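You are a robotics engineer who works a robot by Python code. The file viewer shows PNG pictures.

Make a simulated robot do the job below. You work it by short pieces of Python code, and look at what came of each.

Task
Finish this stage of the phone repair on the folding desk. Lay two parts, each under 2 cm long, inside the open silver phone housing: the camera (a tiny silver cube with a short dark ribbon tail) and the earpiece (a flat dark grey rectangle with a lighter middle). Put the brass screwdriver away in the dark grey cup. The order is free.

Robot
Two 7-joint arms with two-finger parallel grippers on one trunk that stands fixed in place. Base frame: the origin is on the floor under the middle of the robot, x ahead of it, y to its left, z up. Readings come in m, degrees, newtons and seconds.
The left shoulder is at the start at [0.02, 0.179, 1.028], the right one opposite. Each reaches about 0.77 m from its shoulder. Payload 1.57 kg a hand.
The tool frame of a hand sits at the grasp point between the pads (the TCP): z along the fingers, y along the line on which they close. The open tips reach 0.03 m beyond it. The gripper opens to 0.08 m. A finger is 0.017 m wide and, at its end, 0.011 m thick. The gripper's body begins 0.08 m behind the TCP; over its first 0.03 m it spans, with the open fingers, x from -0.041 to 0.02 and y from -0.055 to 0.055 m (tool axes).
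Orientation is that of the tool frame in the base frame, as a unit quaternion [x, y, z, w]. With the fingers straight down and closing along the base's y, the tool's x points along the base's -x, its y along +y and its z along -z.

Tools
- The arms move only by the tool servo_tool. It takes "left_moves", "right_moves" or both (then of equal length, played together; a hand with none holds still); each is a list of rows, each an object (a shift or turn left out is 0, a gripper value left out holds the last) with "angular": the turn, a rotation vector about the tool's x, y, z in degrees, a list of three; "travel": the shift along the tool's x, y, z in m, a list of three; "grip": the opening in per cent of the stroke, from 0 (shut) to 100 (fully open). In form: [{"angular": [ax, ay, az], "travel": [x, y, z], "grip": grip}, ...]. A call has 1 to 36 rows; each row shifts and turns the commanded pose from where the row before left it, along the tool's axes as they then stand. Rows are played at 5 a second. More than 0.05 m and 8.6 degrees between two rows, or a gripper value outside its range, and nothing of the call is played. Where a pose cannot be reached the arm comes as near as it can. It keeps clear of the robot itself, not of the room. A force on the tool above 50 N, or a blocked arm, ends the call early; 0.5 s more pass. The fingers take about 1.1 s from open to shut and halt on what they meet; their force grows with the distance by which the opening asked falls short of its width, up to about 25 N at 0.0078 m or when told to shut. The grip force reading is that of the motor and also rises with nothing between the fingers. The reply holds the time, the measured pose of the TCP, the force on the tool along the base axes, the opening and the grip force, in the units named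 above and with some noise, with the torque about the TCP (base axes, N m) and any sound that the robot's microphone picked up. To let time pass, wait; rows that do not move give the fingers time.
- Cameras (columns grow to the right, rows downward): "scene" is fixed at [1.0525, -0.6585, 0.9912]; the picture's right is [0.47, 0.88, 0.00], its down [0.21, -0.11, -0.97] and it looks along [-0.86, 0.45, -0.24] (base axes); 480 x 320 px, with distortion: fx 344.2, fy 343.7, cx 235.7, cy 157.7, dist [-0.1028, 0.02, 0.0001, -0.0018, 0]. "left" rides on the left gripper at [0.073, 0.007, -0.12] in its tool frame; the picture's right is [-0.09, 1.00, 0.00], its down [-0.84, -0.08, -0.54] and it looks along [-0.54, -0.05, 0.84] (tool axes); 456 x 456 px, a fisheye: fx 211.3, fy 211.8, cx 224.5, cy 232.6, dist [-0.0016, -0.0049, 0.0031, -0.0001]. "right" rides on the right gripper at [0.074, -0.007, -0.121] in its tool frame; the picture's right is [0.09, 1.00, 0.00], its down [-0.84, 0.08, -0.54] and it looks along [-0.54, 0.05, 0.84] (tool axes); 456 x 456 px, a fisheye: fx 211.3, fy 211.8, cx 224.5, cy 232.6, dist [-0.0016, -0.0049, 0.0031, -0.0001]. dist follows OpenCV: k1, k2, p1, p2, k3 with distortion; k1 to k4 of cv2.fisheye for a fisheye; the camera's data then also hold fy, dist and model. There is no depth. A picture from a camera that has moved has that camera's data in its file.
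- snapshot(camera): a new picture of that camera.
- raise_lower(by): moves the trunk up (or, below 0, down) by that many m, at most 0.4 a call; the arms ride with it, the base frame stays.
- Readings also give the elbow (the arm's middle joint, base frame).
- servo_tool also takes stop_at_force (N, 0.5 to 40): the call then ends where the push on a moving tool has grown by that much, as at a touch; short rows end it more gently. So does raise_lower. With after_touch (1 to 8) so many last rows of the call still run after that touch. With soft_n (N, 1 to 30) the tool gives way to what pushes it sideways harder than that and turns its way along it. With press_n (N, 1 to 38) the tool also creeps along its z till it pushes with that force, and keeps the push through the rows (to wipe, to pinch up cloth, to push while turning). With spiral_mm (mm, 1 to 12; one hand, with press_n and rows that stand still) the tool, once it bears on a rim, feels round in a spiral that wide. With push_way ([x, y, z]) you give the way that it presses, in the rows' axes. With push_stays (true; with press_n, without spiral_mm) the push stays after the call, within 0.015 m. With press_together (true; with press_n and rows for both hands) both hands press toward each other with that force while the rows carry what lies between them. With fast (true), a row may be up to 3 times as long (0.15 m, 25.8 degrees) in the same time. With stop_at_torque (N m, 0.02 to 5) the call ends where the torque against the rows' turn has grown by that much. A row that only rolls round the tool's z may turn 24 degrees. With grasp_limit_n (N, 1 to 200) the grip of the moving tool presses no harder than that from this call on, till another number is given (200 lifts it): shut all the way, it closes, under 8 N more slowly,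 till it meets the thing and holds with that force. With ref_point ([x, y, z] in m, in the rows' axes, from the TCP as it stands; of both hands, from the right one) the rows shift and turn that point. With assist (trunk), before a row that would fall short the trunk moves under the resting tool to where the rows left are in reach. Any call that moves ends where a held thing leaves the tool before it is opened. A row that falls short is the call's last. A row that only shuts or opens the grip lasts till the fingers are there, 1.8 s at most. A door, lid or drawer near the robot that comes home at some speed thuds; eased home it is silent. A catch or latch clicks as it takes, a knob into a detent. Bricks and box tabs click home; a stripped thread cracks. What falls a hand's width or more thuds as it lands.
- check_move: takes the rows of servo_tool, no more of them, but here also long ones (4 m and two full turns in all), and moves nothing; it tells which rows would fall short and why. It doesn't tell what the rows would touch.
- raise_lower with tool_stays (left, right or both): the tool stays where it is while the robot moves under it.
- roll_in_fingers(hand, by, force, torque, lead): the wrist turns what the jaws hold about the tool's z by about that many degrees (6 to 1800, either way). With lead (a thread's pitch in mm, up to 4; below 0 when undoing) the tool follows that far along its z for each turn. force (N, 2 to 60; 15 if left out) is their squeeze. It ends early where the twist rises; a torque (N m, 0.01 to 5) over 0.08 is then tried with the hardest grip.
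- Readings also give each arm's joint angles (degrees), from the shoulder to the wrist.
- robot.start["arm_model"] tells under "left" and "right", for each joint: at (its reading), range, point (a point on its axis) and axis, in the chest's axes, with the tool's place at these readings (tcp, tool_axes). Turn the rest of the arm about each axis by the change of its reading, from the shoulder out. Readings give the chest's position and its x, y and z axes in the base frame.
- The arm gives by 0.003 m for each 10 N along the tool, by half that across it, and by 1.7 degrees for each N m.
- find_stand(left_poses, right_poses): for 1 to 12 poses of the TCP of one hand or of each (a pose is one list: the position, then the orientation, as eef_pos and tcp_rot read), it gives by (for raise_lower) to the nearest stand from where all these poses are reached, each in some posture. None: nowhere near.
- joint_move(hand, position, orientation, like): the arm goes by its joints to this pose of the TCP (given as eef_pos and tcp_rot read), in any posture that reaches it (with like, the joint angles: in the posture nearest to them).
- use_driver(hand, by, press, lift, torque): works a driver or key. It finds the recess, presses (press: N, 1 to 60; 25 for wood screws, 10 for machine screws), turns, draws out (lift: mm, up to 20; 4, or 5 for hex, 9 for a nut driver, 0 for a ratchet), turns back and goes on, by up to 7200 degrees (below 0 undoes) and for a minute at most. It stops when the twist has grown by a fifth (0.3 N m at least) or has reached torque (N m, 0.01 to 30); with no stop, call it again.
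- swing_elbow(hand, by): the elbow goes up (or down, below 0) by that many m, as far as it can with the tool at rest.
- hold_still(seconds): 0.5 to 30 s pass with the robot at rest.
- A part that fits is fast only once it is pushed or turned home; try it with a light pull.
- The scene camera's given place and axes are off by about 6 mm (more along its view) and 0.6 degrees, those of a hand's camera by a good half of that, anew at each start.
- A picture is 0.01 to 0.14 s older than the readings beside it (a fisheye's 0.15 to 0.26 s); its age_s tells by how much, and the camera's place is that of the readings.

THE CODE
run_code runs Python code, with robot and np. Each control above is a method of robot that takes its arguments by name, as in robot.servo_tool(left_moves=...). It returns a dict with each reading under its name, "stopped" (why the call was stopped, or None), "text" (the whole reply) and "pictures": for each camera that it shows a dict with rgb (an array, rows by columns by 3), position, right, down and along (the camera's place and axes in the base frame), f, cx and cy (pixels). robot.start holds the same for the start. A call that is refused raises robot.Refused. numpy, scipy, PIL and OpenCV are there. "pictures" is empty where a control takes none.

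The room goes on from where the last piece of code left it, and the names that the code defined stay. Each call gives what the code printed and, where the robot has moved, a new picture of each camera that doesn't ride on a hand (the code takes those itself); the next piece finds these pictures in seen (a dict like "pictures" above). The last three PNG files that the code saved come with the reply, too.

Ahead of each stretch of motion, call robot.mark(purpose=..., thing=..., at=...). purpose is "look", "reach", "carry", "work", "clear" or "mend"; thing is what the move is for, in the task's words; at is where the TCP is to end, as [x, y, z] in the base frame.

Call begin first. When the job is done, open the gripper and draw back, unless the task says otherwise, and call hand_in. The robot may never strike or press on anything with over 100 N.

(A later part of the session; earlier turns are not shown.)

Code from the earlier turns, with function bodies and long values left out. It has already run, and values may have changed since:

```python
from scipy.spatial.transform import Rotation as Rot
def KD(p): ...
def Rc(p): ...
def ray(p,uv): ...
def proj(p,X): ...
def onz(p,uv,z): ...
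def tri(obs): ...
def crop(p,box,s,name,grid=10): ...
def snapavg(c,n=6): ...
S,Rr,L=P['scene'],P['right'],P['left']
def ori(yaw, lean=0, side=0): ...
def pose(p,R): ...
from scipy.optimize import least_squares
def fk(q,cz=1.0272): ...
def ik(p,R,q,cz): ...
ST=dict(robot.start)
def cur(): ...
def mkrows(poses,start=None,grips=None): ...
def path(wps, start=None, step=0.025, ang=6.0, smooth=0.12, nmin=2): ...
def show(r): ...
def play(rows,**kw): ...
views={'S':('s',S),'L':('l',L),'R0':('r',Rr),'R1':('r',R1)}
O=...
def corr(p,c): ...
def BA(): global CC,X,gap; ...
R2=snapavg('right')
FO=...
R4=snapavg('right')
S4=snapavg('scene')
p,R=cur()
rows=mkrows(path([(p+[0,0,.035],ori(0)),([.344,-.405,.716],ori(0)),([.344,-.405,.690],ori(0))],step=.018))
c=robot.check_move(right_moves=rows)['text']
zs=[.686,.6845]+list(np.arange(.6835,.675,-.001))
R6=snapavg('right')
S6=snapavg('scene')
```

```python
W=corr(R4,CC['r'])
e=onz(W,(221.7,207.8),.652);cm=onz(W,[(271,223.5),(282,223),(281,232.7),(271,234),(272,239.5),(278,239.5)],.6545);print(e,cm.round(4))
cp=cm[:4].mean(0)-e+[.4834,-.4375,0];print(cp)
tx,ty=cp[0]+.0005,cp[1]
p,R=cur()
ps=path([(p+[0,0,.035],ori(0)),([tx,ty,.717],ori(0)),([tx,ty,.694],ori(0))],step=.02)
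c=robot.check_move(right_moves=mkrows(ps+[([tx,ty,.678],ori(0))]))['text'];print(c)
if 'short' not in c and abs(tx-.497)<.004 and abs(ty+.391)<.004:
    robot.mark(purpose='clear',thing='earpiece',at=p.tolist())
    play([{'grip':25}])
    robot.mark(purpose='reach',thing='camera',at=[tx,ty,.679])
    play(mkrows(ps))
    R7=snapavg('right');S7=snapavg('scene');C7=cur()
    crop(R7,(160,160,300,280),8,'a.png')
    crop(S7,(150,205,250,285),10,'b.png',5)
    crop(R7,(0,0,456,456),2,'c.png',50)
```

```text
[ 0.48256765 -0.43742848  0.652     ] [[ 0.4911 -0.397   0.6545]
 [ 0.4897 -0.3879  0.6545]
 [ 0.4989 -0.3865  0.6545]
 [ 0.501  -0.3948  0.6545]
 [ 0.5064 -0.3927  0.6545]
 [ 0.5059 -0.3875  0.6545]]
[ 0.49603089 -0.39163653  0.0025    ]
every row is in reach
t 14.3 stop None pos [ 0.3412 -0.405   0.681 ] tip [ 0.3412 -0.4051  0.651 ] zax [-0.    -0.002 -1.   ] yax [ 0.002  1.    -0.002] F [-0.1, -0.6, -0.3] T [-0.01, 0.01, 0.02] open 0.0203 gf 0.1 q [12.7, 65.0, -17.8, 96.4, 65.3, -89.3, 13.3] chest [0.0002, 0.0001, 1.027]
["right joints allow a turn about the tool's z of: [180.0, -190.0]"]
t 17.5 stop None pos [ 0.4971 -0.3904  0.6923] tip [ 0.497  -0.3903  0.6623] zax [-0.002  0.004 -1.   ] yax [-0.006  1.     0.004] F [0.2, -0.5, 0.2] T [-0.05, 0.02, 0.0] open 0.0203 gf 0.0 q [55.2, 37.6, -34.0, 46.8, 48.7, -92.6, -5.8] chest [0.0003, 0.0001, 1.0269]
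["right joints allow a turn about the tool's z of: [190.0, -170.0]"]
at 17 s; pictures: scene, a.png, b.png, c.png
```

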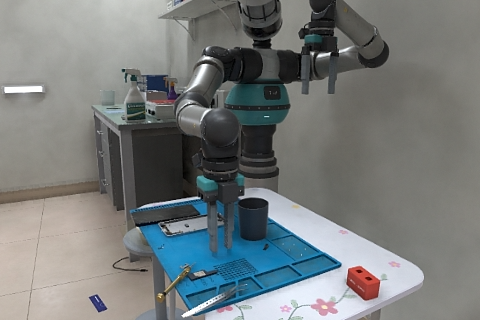

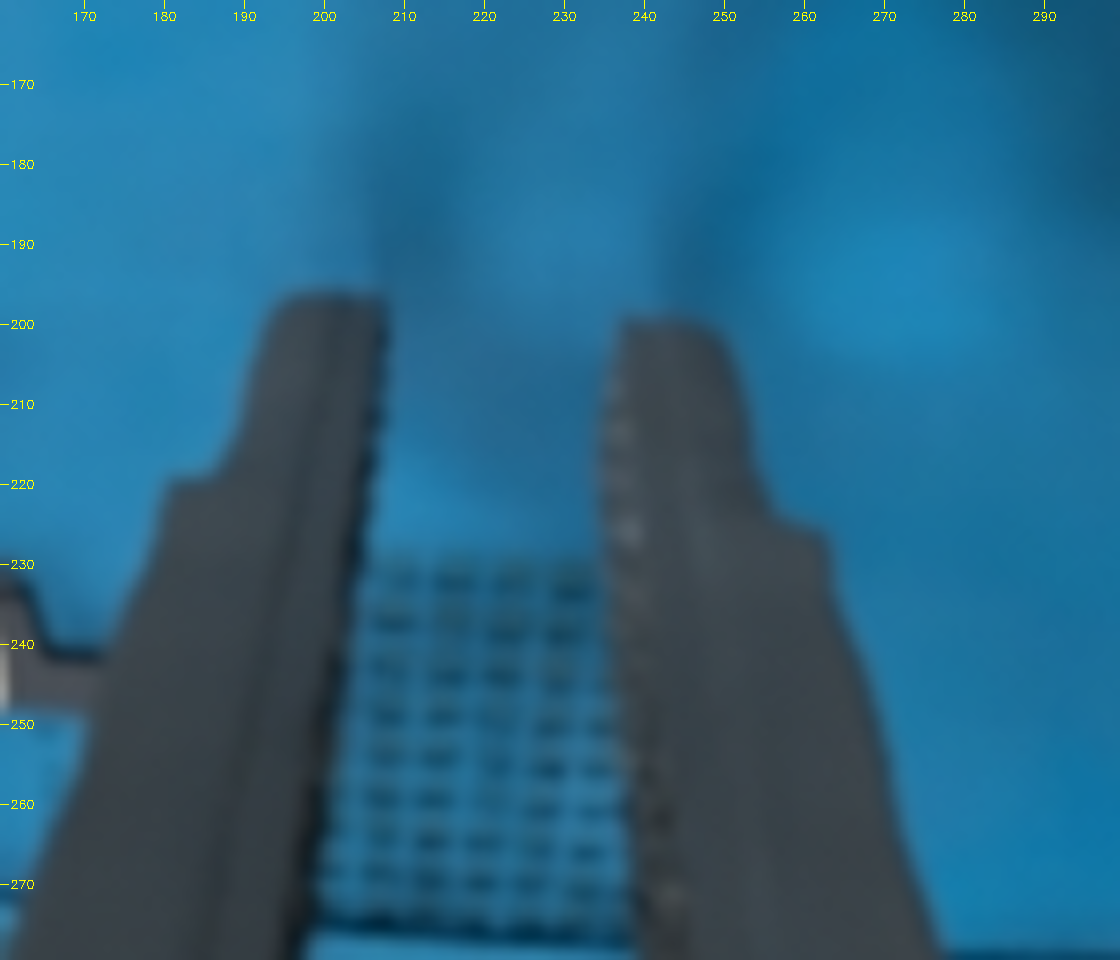

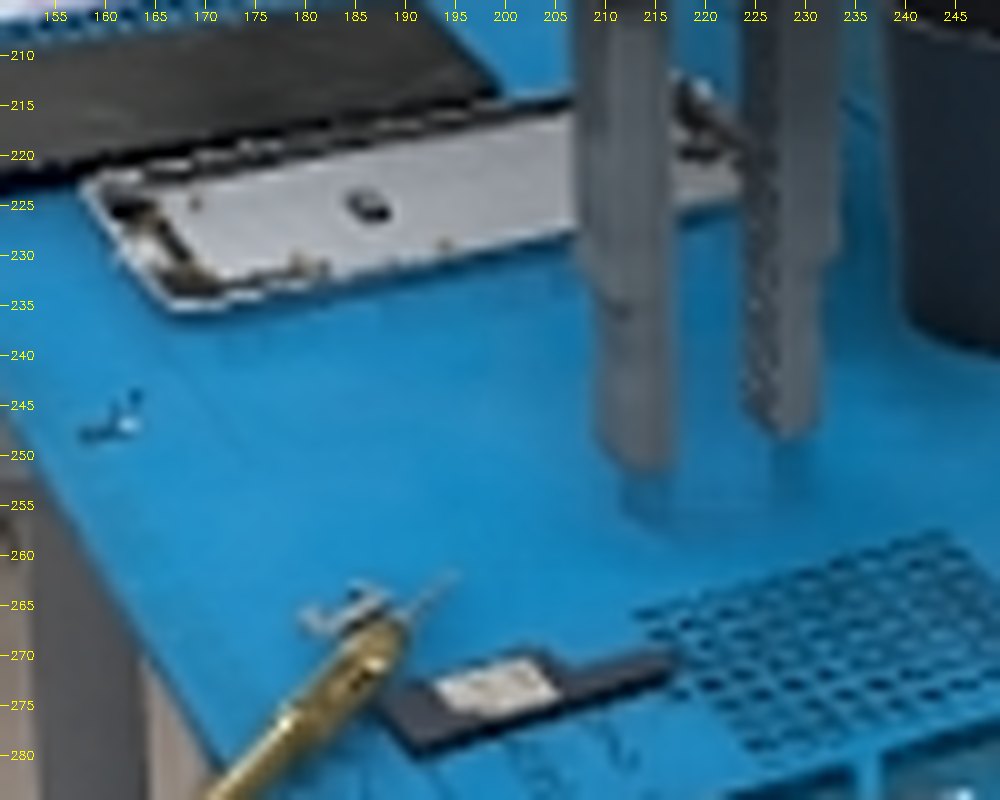

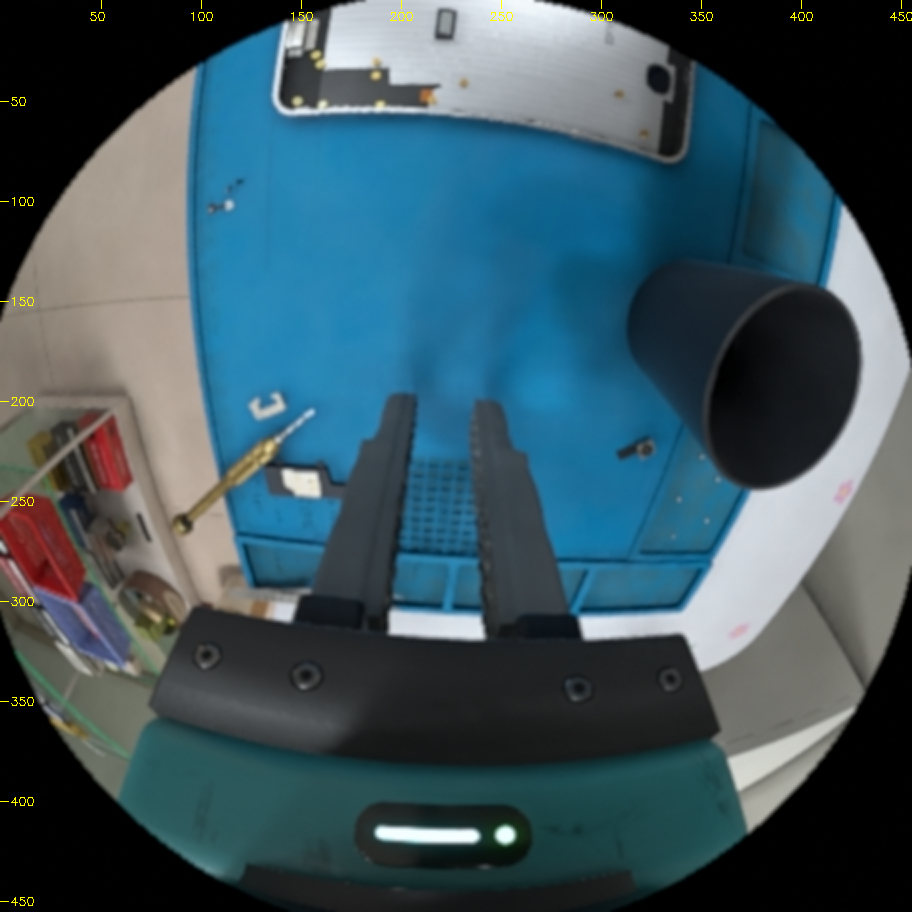

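```python
crop(R7,(290,200,350,250),16,'a.png',5)
crop(S7,(232,190,302,265),13,'b.png',5)
L7=snapavg('left')
crop(L7,(35,135,175,275),7,'c.png')
print(ST['text'])
```

```text
t: 17.5
left_eef_pos: [0.3384, -0.0258, 0.9783]
left_tcp_rot: [-0.002, 1.0, 0.0, 0.0]
left_contact_force: [-0.1, 0.0, 0.3]
left_torque: [0.03, 0.04, -0.02]
left_opening: 0.0798
left_grip_force: 0.2
left_joint angles: [96.1, 12.0, -64.8, 97.6, 100.3, -115.2, 89.3]
left_elbow: [0.3058, 0.2146, 1.0716]
right_eef_pos: [0.4971, -0.3904, 0.6923]
right_tcp_rot: [-0.003, 1.0, 0.002, -0.001]
right_contact_force: [0.2, -0.5, 0.2]
right_torque: [-0.05, 0.02, 0.0]
right_opening: 0.0203
right_grip_force: 0.0
right_joint angles: [55.2, 37.6, -34.0, 46.8, 48.7, -92.6, -5.8]
right_elbow: [0.2322, -0.3437, 0.9085]
right joints allow a turn about the tool's z of: [190.0, -170.0]
trunk travel left (down, up): [-0.081, 0.489]
chest position: [0.0003, 0.0001, 1.0269]
chest axes: [[1.0, 0.0, -0.0001], [0.0, 1.0, 0.0], [0.0001, 0.0, 1.0]]
at 17 s; pictures: a.png, b.png, c.png
```

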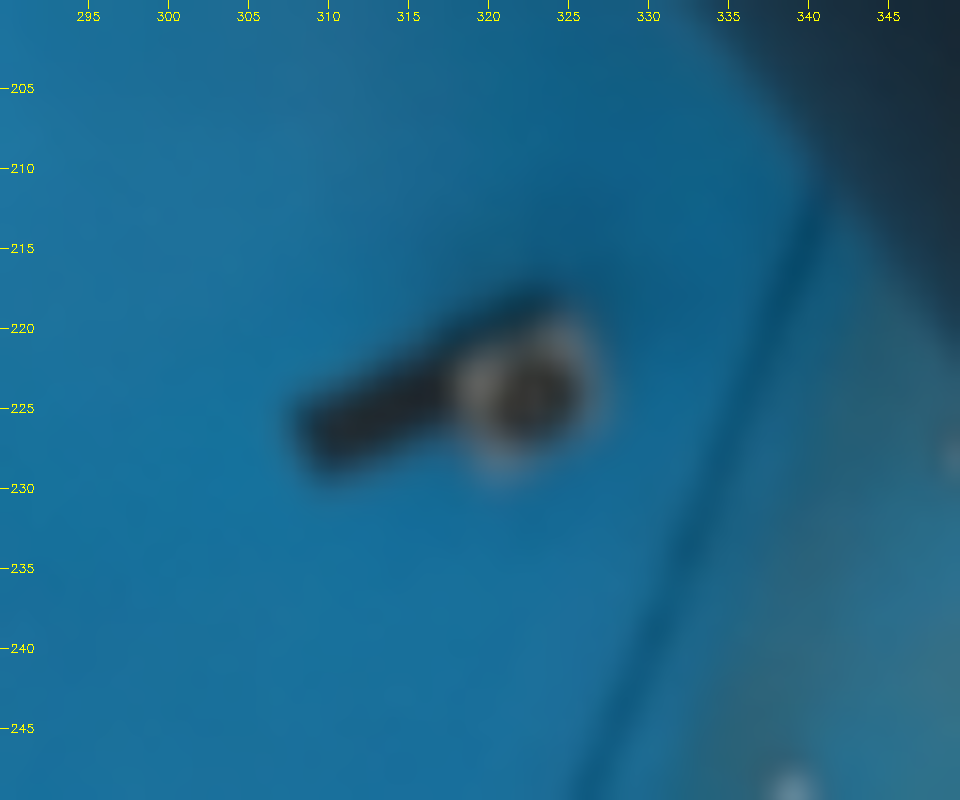

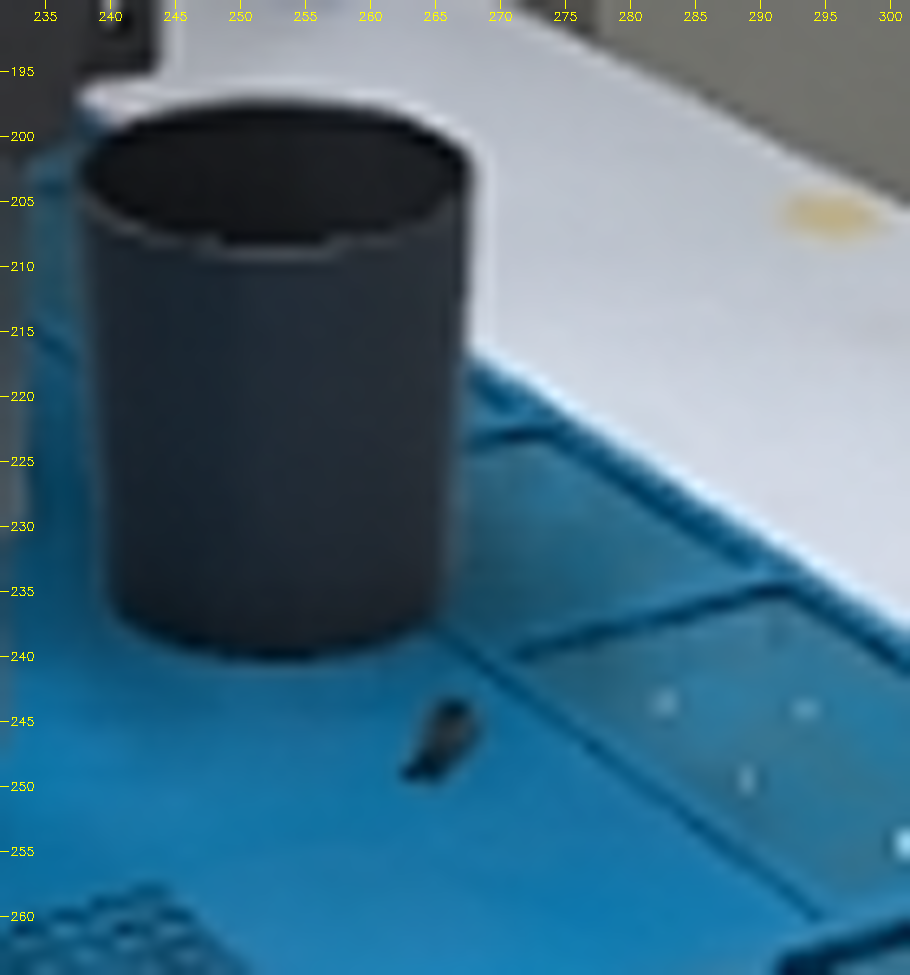

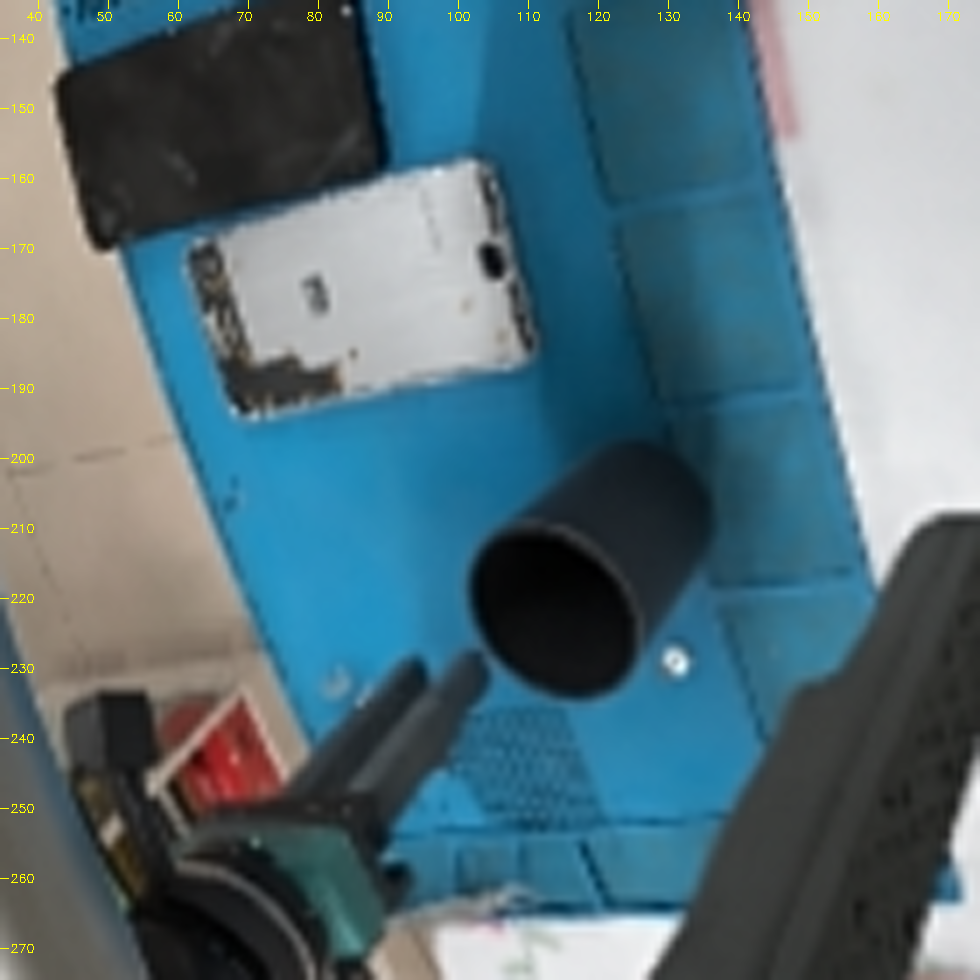

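```python
views.pop('R1');views['R4']=('r',R4);views['R7']=('r',R7);views['R6']=('r',R6)
for n in O:O[n].pop('R1',None)
FO=[f for f in FO if f[0]=='S']
# finger corners against the camera's own pose (mount is rigid)
def toolpose(q):
    M=Rc({'right':np.array([.0915,.9958,.001]),'along':np.array([-.539,.049,.841]),'down':np.cross([-.539,.049,.841],[.0915,.9958,.001])})
    R=Rot.from_matrix(Rc(q)@M.T);return q['position']-R.apply([.0735,-.007,-.1207]),R
FO+=[('R2',toolpose(R2),.02,-1,.0085,(207.8,196.5)),('R2',toolpose(R2),.02,1,.0085,(237,199)),('S',C7,.02,-1,-.0085,(217,251.7)),('S',C7,.02,1,-.0085,(227,248.7))]
O['ear']['R4']=(221.7,207.8);O['cam']['R4']=(276.2,228.5)
O['cam2']={'R7':(322.7,224.4),'S':(266.3,244.4),'L':(131,229.2)}
O['knob']['R7']=(90.7,261.7);O['tip']['R7']=(156.3,204.8);O['hole']['R7']=(328.6,38.8);O['hole']['R6']=(319.3,220.8);O['g2']['R6']=(298.5,233.4);O['g3']['R6']=(175.5,177.8);O['g2']['R7']=(309.3,46.7);O['g1']['R7']=(231.4,41.4);O['bit']['R7']=(114.2,102);O['bit']['R6']=(136.4,269.4)
BA()
W=corr(R7,CC['r']);Ws=corr(S,CC['s']);Wl=corr(L,CC['l'])
print('cube',onz(W,[(317,222.7),(325,218.7),(328.3,226),(320.7,230.3)],.6535).round(4))
print('tail',onz(W,(308.5,227.7),.6495).round(4),onz(Ws,(263.5,249.3),.6495).round(4))
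rimS=[(237.5,203.3),(267.9,203),(252.5,197.2),(252.5,209.4)];rimR=[(352.3,198),(429.5,182),(402,141),(379,244),(366,160),(412,228)];rimL=[(102,218),(126.2,224),(110,209.3),(118,234)]
def f(x):
    return np.concatenate([np.linalg.norm(onz(w,u,x[2])[:,:2]-x[:2],axis=1)-x[3] for w,u in [(Ws,rimS),(W,rimR),(Wl,rimL)]])
s=least_squares(f,[.455,-.29,.72,.03]);print('cup',s.x.round(4),s.fun.round(4));CUP=s.x
print('cup base',onz(Ws,[(239.8,234.5),(265.5,234.5),(252.5,240.3)],.649).round(4))
crop(R7,(70,180,180,280),9,'a.png')
crop(R7,(300,110,440,255),6,'b.png')
```

```text
rms 1.2205158156137554 4.299679316988033 gap 0.0011482428916172144
{'s': array([0.0034, 0.0027, 0.0046, 0.0125, 0.0052, 0.0004]), 'l': array([-0.0016, -0.0019, -0.0002,  0.0087,  0.0014, -0.004 ]), 'r': array([0.0024, 0.0004, 0.0034, 0.0036, 0.0007, 0.007 ])}
ear [ 0.483  -0.4374  0.6508]
cam [ 0.496  -0.3923  0.6536]
knob [ 0.5824 -0.5377  0.6517]
tip [ 0.5053 -0.4459  0.6513]
shield [ 0.5447 -0.4554  0.6519]
hole [ 0.3454 -0.3202  0.6513]
bit [ 0.4152 -0.4822  0.6503]
g1 [ 0.3673 -0.3942  0.6501]
g2 [ 0.3592 -0.3362  0.6518]
g3 [ 0.3195 -0.4391  0.652 ]
cam2 [ 0.5089 -0.292   0.6517]
cube [[ 0.5064 -0.3001  0.6535]
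 [ 0.5013 -0.2931  0.6535]
 [ 0.5086 -0.2866  0.6535]
 [ 0.514  -0.2933  0.6535]]
tail [ 0.5147 -0.305   0.6495] [ 0.5208 -0.3049  0.6495]
cup [ 0.4482 -0.29    0.7226  0.0339] [-0.0024  0.0007  0.0044  0.0027  0.0014 -0.0012  0.0003 -0.0013  0.0029
  0.0003 -0.0028 -0.0013 -0.0023 -0.0013]
cup base [[ 0.4372 -0.3137  0.649 ]
 [ 0.4645 -0.2636  0.649 ]
 [ 0.4748 -0.3034  0.649 ]]
at 17 s; pictures: a.png, b.png
```

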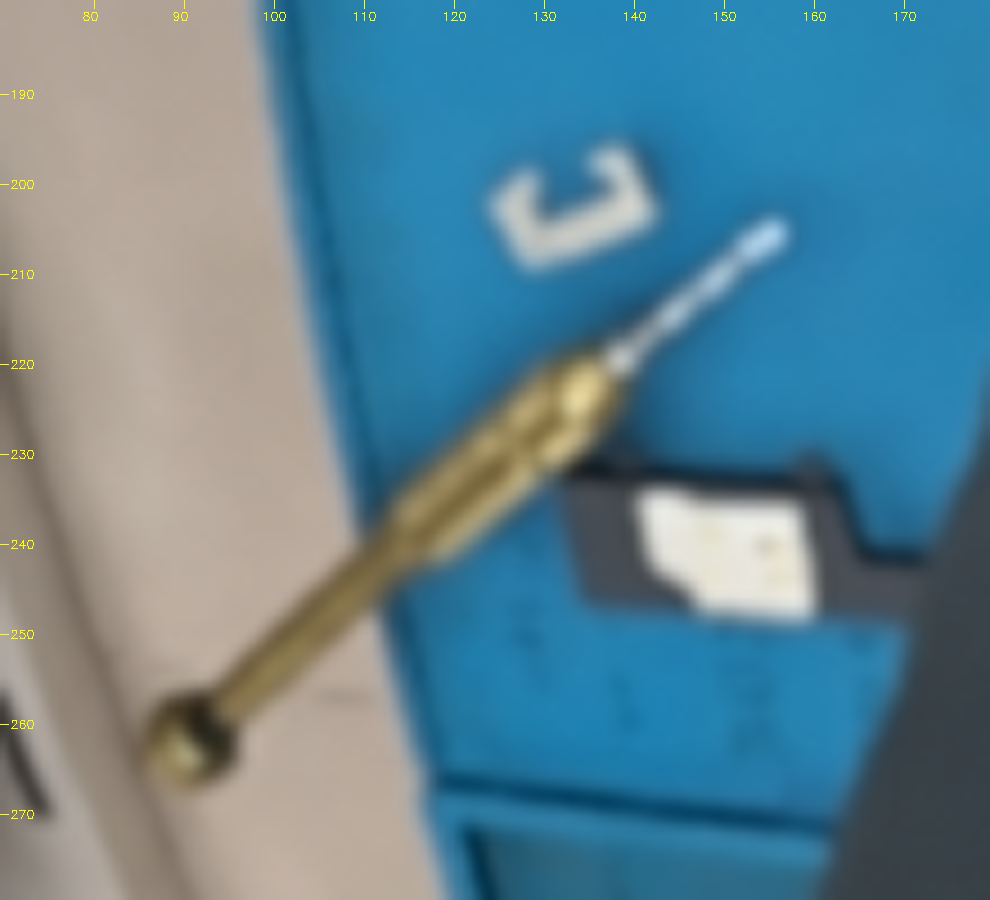

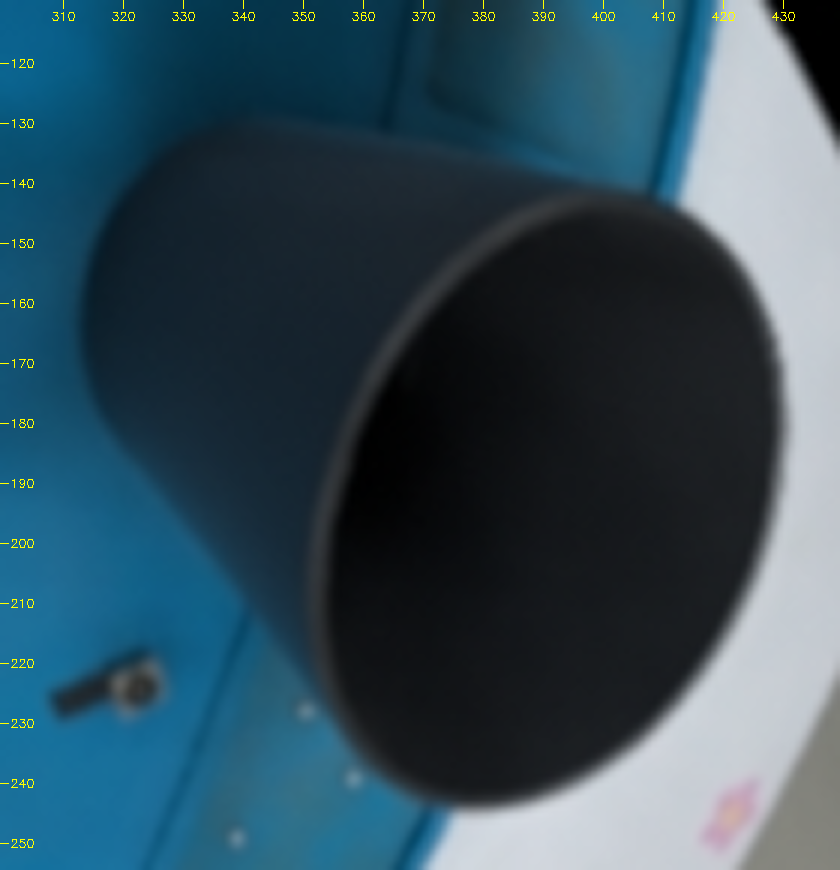

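```python
CUP=np.array([.4505,-.29,.725,.0335])
def box(x0,x1,y0,y1,z0,z1,n=(5,5,12)):
    return np.stack(np.meshgrid(np.linspace(x0,x1,n[0]),np.linspace(y0,y1,n[1]),np.linspace(z0,z1,n[2])),-1).reshape(-1,3)
def handpts(o):
    B=[box(-.041,.02,-.055,.055,-.2,-.07,(7,11,8)),box(.02,.1,-.03,.03,-.16,-.095,(7,5,5))]
    for s in(-1,1):
        B+=[box(-.0085,.0085,s*o/2,s*(o/2+.011),-.003,.03),box(-.0085,.0085,s*o/2,s*(o/2+.016),-.08,-.003,(5,5,25))]
    return np.concatenate(B)
def cupclear(p,R,o,hollow=False):
    Q=R.apply(handpts(o))+p;rr=np.linalg.norm(Q[:,:2]-CUP[:2],axis=1)
    rad=CUP[3]-np.clip(CUP[2]-Q[:,2],0,1)*.06
    dr=np.maximum(np.abs(rr-rad+.0015)-.0015,0) if hollow else np.maximum(rr-rad,0)
    return round(float(np.hypot(dr,np.maximum(Q[:,2]-CUP[2],0)).min()),4)
Rg=ori(-52,-7);tipc=np.array([.509,-.2925,.6505]);pgc=tipc-Rg.apply([0,0,.03])
ps=path([([.517,-.35,.704],ori(-30,-5)),([.517,-.305,.702],Rg),(pgc-Rg.apply([0,0,.013]),Rg)],step=.016,ang=6)
print([cupclear(p,R,.02) for p,R in ps],cupclear(pgc,Rg,.02),len(ps))
print(robot.check_move(right_moves=mkrows(ps+[(pgc-[0,0,.003],Rg)]))['text'])
print(ik(pgc,Rg,np.array(ST['right_joint angles']),1.027))
```

```text
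[0.0431, 0.0447, 0.0448, 0.044, 0.0442, 0.0451, 0.044, 0.0397, 0.0315, 0.0236, 0.0176, 0.0127, 0.0079] 0.0073 13
every row is in reach
(array([ 56.43962253,  25.32045882, -28.64248472,  42.25203107,
        42.85443991, -97.03999061,  51.00830587]), np.float64(0.0002220411488448158))
at 17 s; pictures: scene
```

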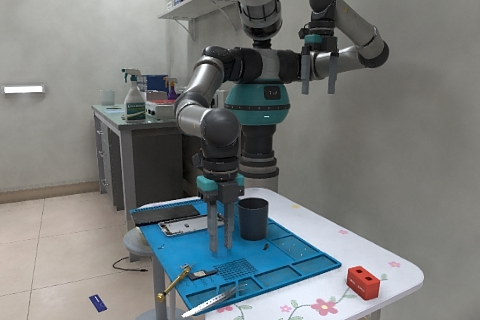

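```python
Rg=ori(-52,-8);pgc=tipc-Rg.apply([0,0,.03])
ps=path([([.517,-.35,.704],ori(-32,-6)),([.519,-.305,.702],Rg),(pgc-Rg.apply([0,0,.014])+[.001,0,0],Rg)],step=.015,ang=6)
print([cupclear(p,R,.02) for p,R in ps])
c=robot.check_move(right_moves=mkrows(ps+[(pgc-[0,0,.003],Rg)]))['text'];print(c)
if 'short' not in c:
    robot.mark(purpose='reach',thing='camera',at=pgc.tolist())
    play(mkrows(ps))
    R8=snapavg('right');S8=snapavg('scene');C8=cur()
    crop(R8,(170,160,290,260),8,'a.png')
    crop(S8,(232,190,302,265),13,'b.png',5)
    crop(R8,(0,0,456,456),2,'c.png',50)
```

```text
[0.0432, 0.0448, 0.0453, 0.0446, 0.0446, 0.0456, 0.0447, 0.0415, 0.0332, 0.025, 0.0189, 0.0145, 0.0096]
every row is in reach
t 20.5 stop None pos [ 0.5145 -0.2961  0.6946] tip [ 0.5121 -0.2927  0.6649] zax [-0.081  0.112 -0.99 ] yax [0.788 0.616 0.006] F [-0.4, 0.3, -0.1] T [-0.01, 0.01, 0.03] open 0.0203 gf 0.1 q [58.3, 25.2, -27.8, 40.9, 42.9, -98.7, 50.0] chest [0.0002, 0.0002, 1.027]
["right joints allow a turn about the tool's z of: [130.0, -220.0]"]
at 20 s; pictures: scene, a.png, b.png, c.png
```

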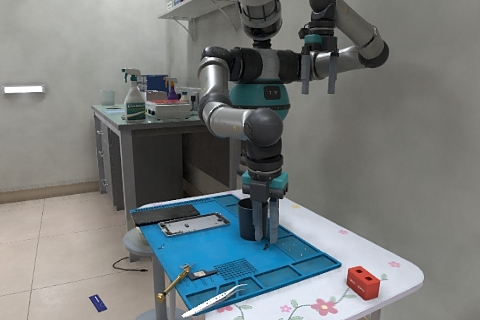

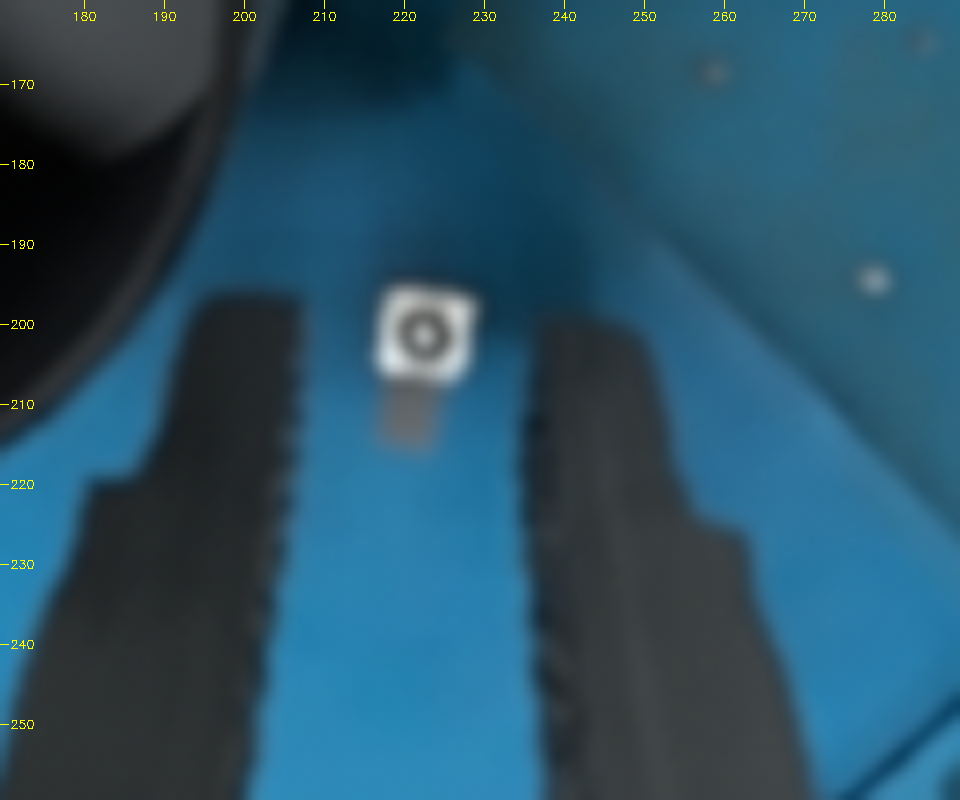

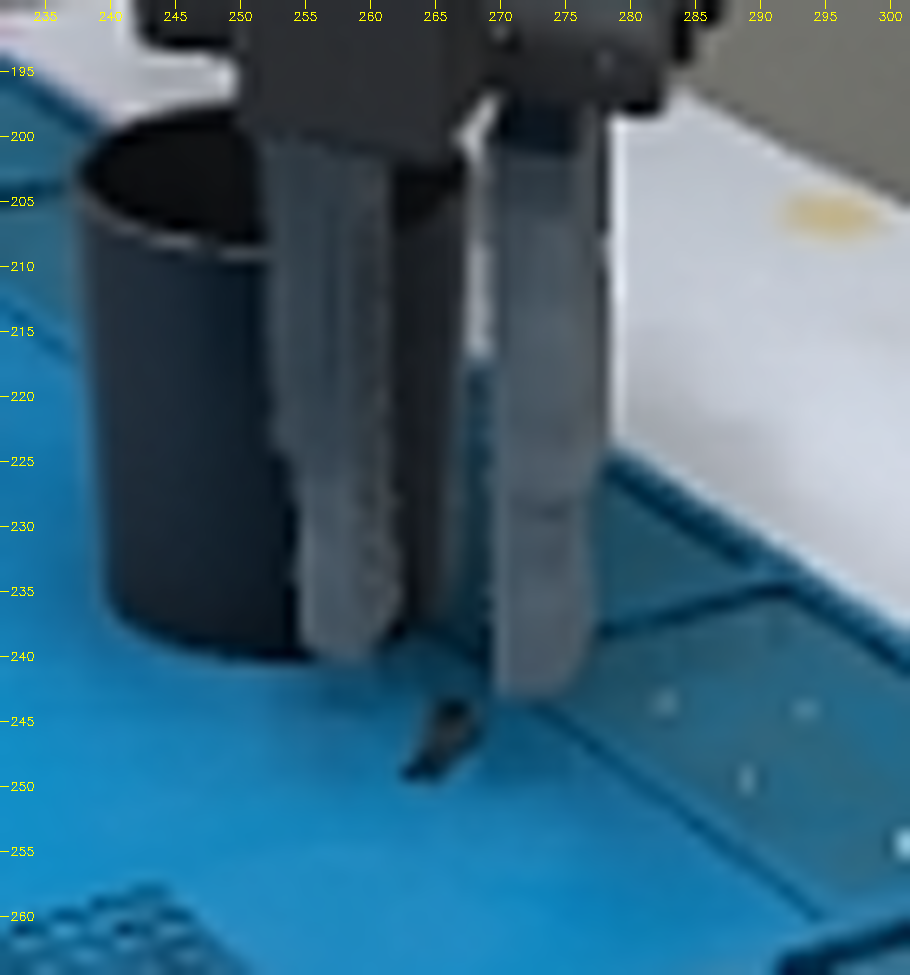

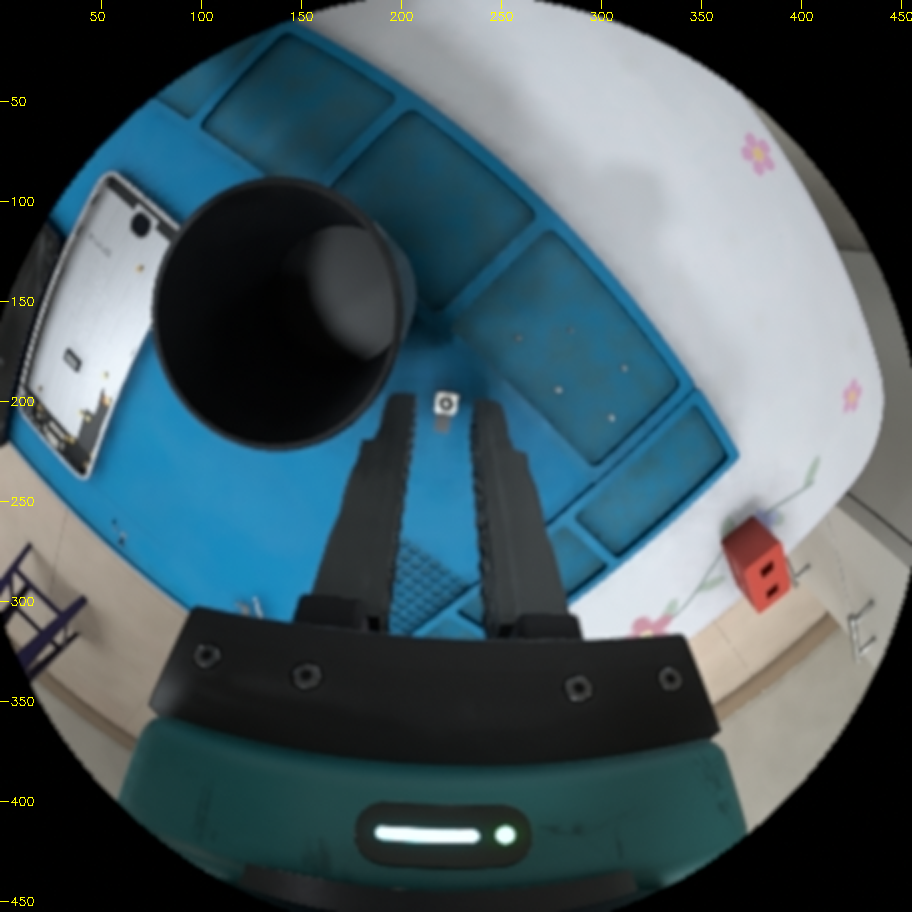

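```python
W=corr(R8,CC['r']);pt,Rt=toolpose(R8);p,R=cur()
def intool(uv,z):
    o=Rt.inv().apply(W['position']-pt);d=Rt.inv().apply(ray(W,uv));return o+d*(z-o[2])/d[2]
ref=intool((221.7,207.8),.028);a=intool((222.7,201.3),.0405);print(ref,a)
tg=p+R.apply([a[0]-ref[0],a[1]-ref[1],.0405]);print(tg)
tipc=np.array([tg[0],tg[1],.654])+Rg.apply([0,0,.003]);pgc=tipc-Rg.apply([0,0,.03]);print(tipc,cupclear(pgc,Rg,.02))
assert np.linalg.norm(tipc[:2]-[.51,-.2925])<.004
robot.mark(purpose='reach',thing='camera',at=pgc.tolist())
ds=[.011,.0075,.0045]+list(np.arange(.003,-.006,-.001))
r=play(mkrows([(pgc-Rg.apply([0,0,d]),Rg) for d in ds]),stop_at_force=2.0)
R9=snapavg('right');S9=snapavg('scene');C9=cur()
crop(R9,(170,160,290,260),8,'a.png')
crop(S9,(232,190,302,265),13,'b.png',5)
```

```text
[8.72968220e-04 5.00406617e-05 2.80000000e-02] [0.00080083 0.00077427 0.0405    ]
[ 0.51185183 -0.29115496  0.65448375]
[ 0.51159478 -0.29082595  0.6510292 ] 0.0096
t 23.1 stop stopped in row 11 (right hand): the force on the tool changed by as much as was asked; the commanded pose now lies on the row's line, as far along as the tool got pos [ 0.5131 -0.295   0.6808] tip [ 0.5106 -0.2918  0.6511] zax [-0.085  0.108 -0.991] yax [ 0.789  0.615 -0.   ] F [-0.2, -0.3, -0.5] T [0.0, -0.01, -0.01] open 0.0203 gf 0.0 q [57.8, 24.3, -28.2, 38.9, 42.2, -96.6, 49.6] chest [0.0002, 0.0001, 1.027]
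["right joints allow a turn about the tool's z of: [130.0, -220.0]", "stopped in row 11 (right hand): the force on the tool changed by as much as was asked; the commanded pose now lies on the row's line, as far along as the tool got"]
at 23 s; pictures: scene, a.png, b.png
```

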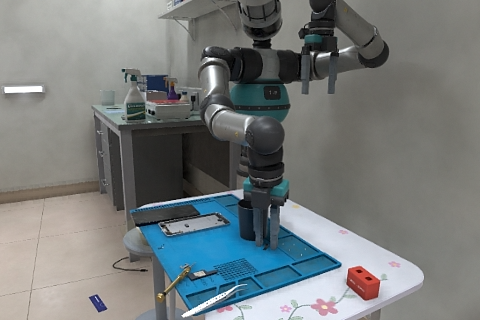

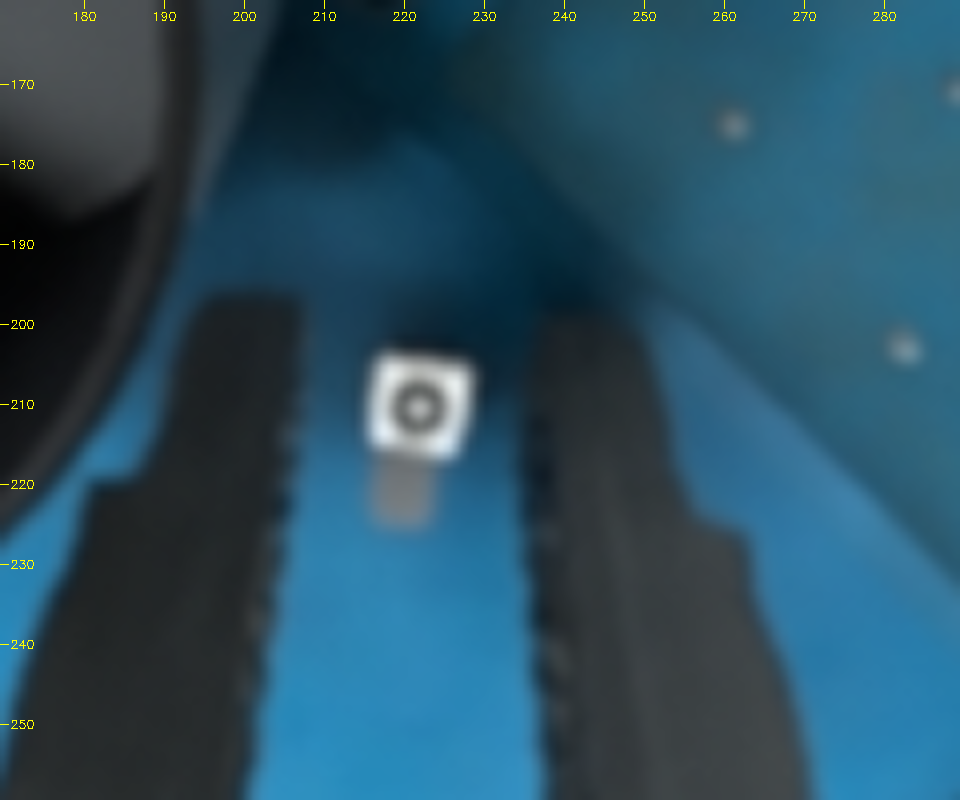

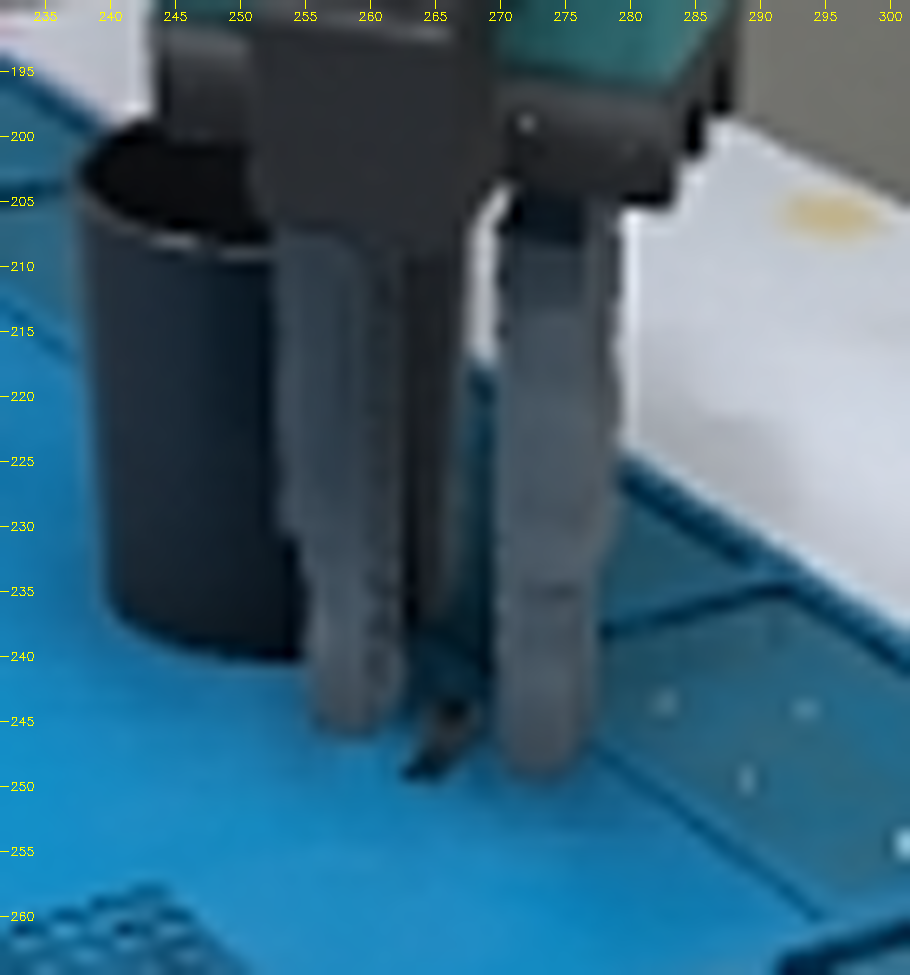

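```python
robot.mark(purpose='reach',thing='camera',at=cur()[0].tolist())
r=play([{'travel':[0,0,.0003],'grip':19},{'grip':0}],grasp_limit_n=8)
R10=snapavg('right');S10=snapavg('scene')
crop(R10,(170,160,290,260),8,'a.png')
p,R=cur()
ph=np.array([.343,-.365,.6525])-Rg.apply([0,0,.03])
psc=path([(p+[.004,-.004,.03],Rg),([.51,-.368,.718],Rg),([.42,-.372,.718],Rg),(ph+[0,0,.034],Rg),(ph+[0,0,.011],Rg)],step=.018,smooth=.07)
print([cupclear(a,b,.008) for a,b in psc],len(psc));print(robot.check_move(right_moves=mkrows(psc))['text'])
```

```text
t 24.4 stop None pos [ 0.5131 -0.295   0.6808] tip [ 0.5105 -0.2918  0.6511] zax [-0.086  0.106 -0.991] yax [ 0.788  0.615 -0.002] F [0.3, 0.2, -0.9] T [0.03, 0.02, 0.0] open 0.0076 gf 19.4 q [57.8, 24.3, -28.2, 38.9, 42.2, -96.6, 49.6] chest [0.0002, 0.0001, 1.027]
["right joints allow a turn about the tool's z of: [130.0, -220.0]"]
[0.0133, 0.0145, 0.0166, 0.0199, 0.0257, 0.035, 0.0446, 0.0466, 0.0399, 0.0326, 0.0293, 0.0303, 0.0352, 0.0427, 0.0517, 0.0612, 0.0686, 0.0668, 0.064, 0.0568] 20
every row is in reach
at 24 s; pictures: scene, a.png
```

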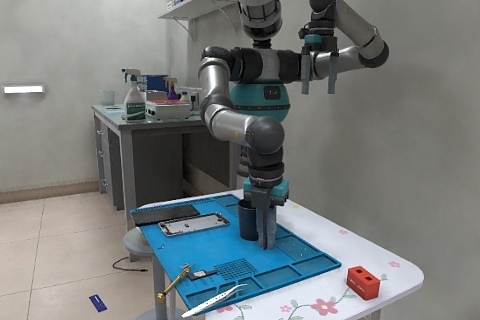

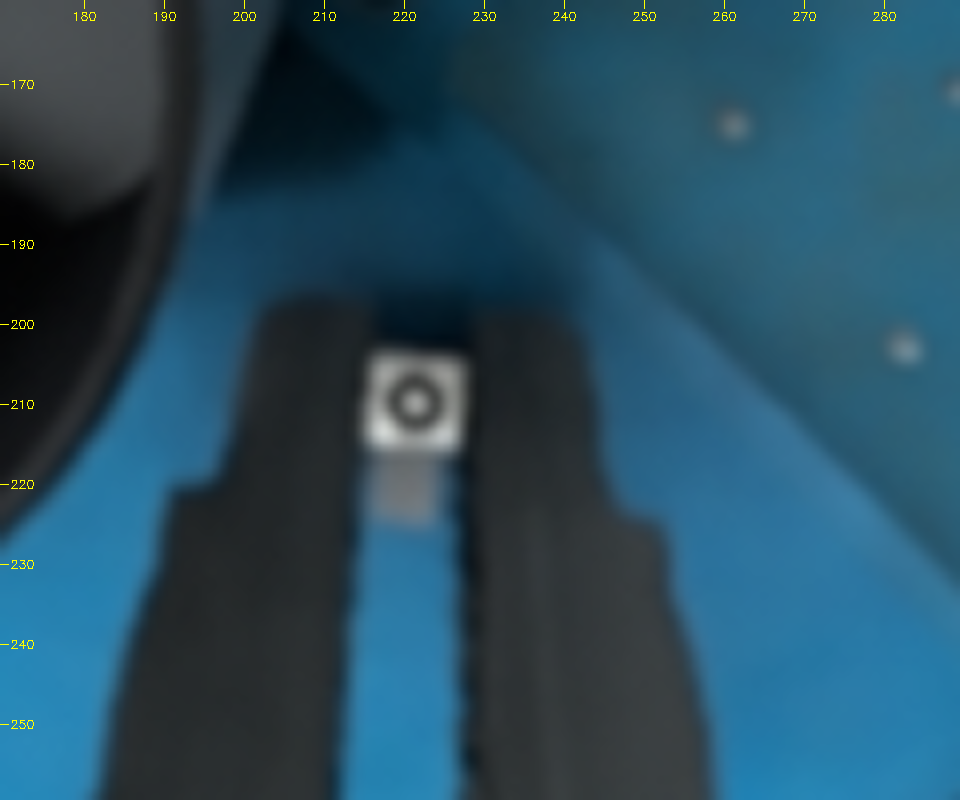

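```python
robot.mark(purpose='carry',thing='camera',at=ph.tolist())
r=play(mkrows(psc))
R11=snapavg('right');S11=snapavg('scene');C11=cur()
crop(R11,(100,90,380,330),4,'a.png')
crop(S11,(140,190,280,270),8,'b.png',10)
```

```text
t 28.8 stop None pos [ 0.3451 -0.368   0.6909] tip [ 0.3425 -0.3647  0.6612] zax [-0.087  0.109 -0.99 ] yax [ 0.789  0.614 -0.001] F [-0.7, 0.0, -0.2] T [0.01, 0.02, -0.01] open 0.0075 gf 19.3 q [19.3, 60.4, -19.5, 94.3, 69.6, -97.5, 66.0] chest [0.0002, 0.0, 1.0272]
["right joints allow a turn about the tool's z of: [110.0, -240.0]"]
at 29 s; pictures: scene, a.png, b.png
```

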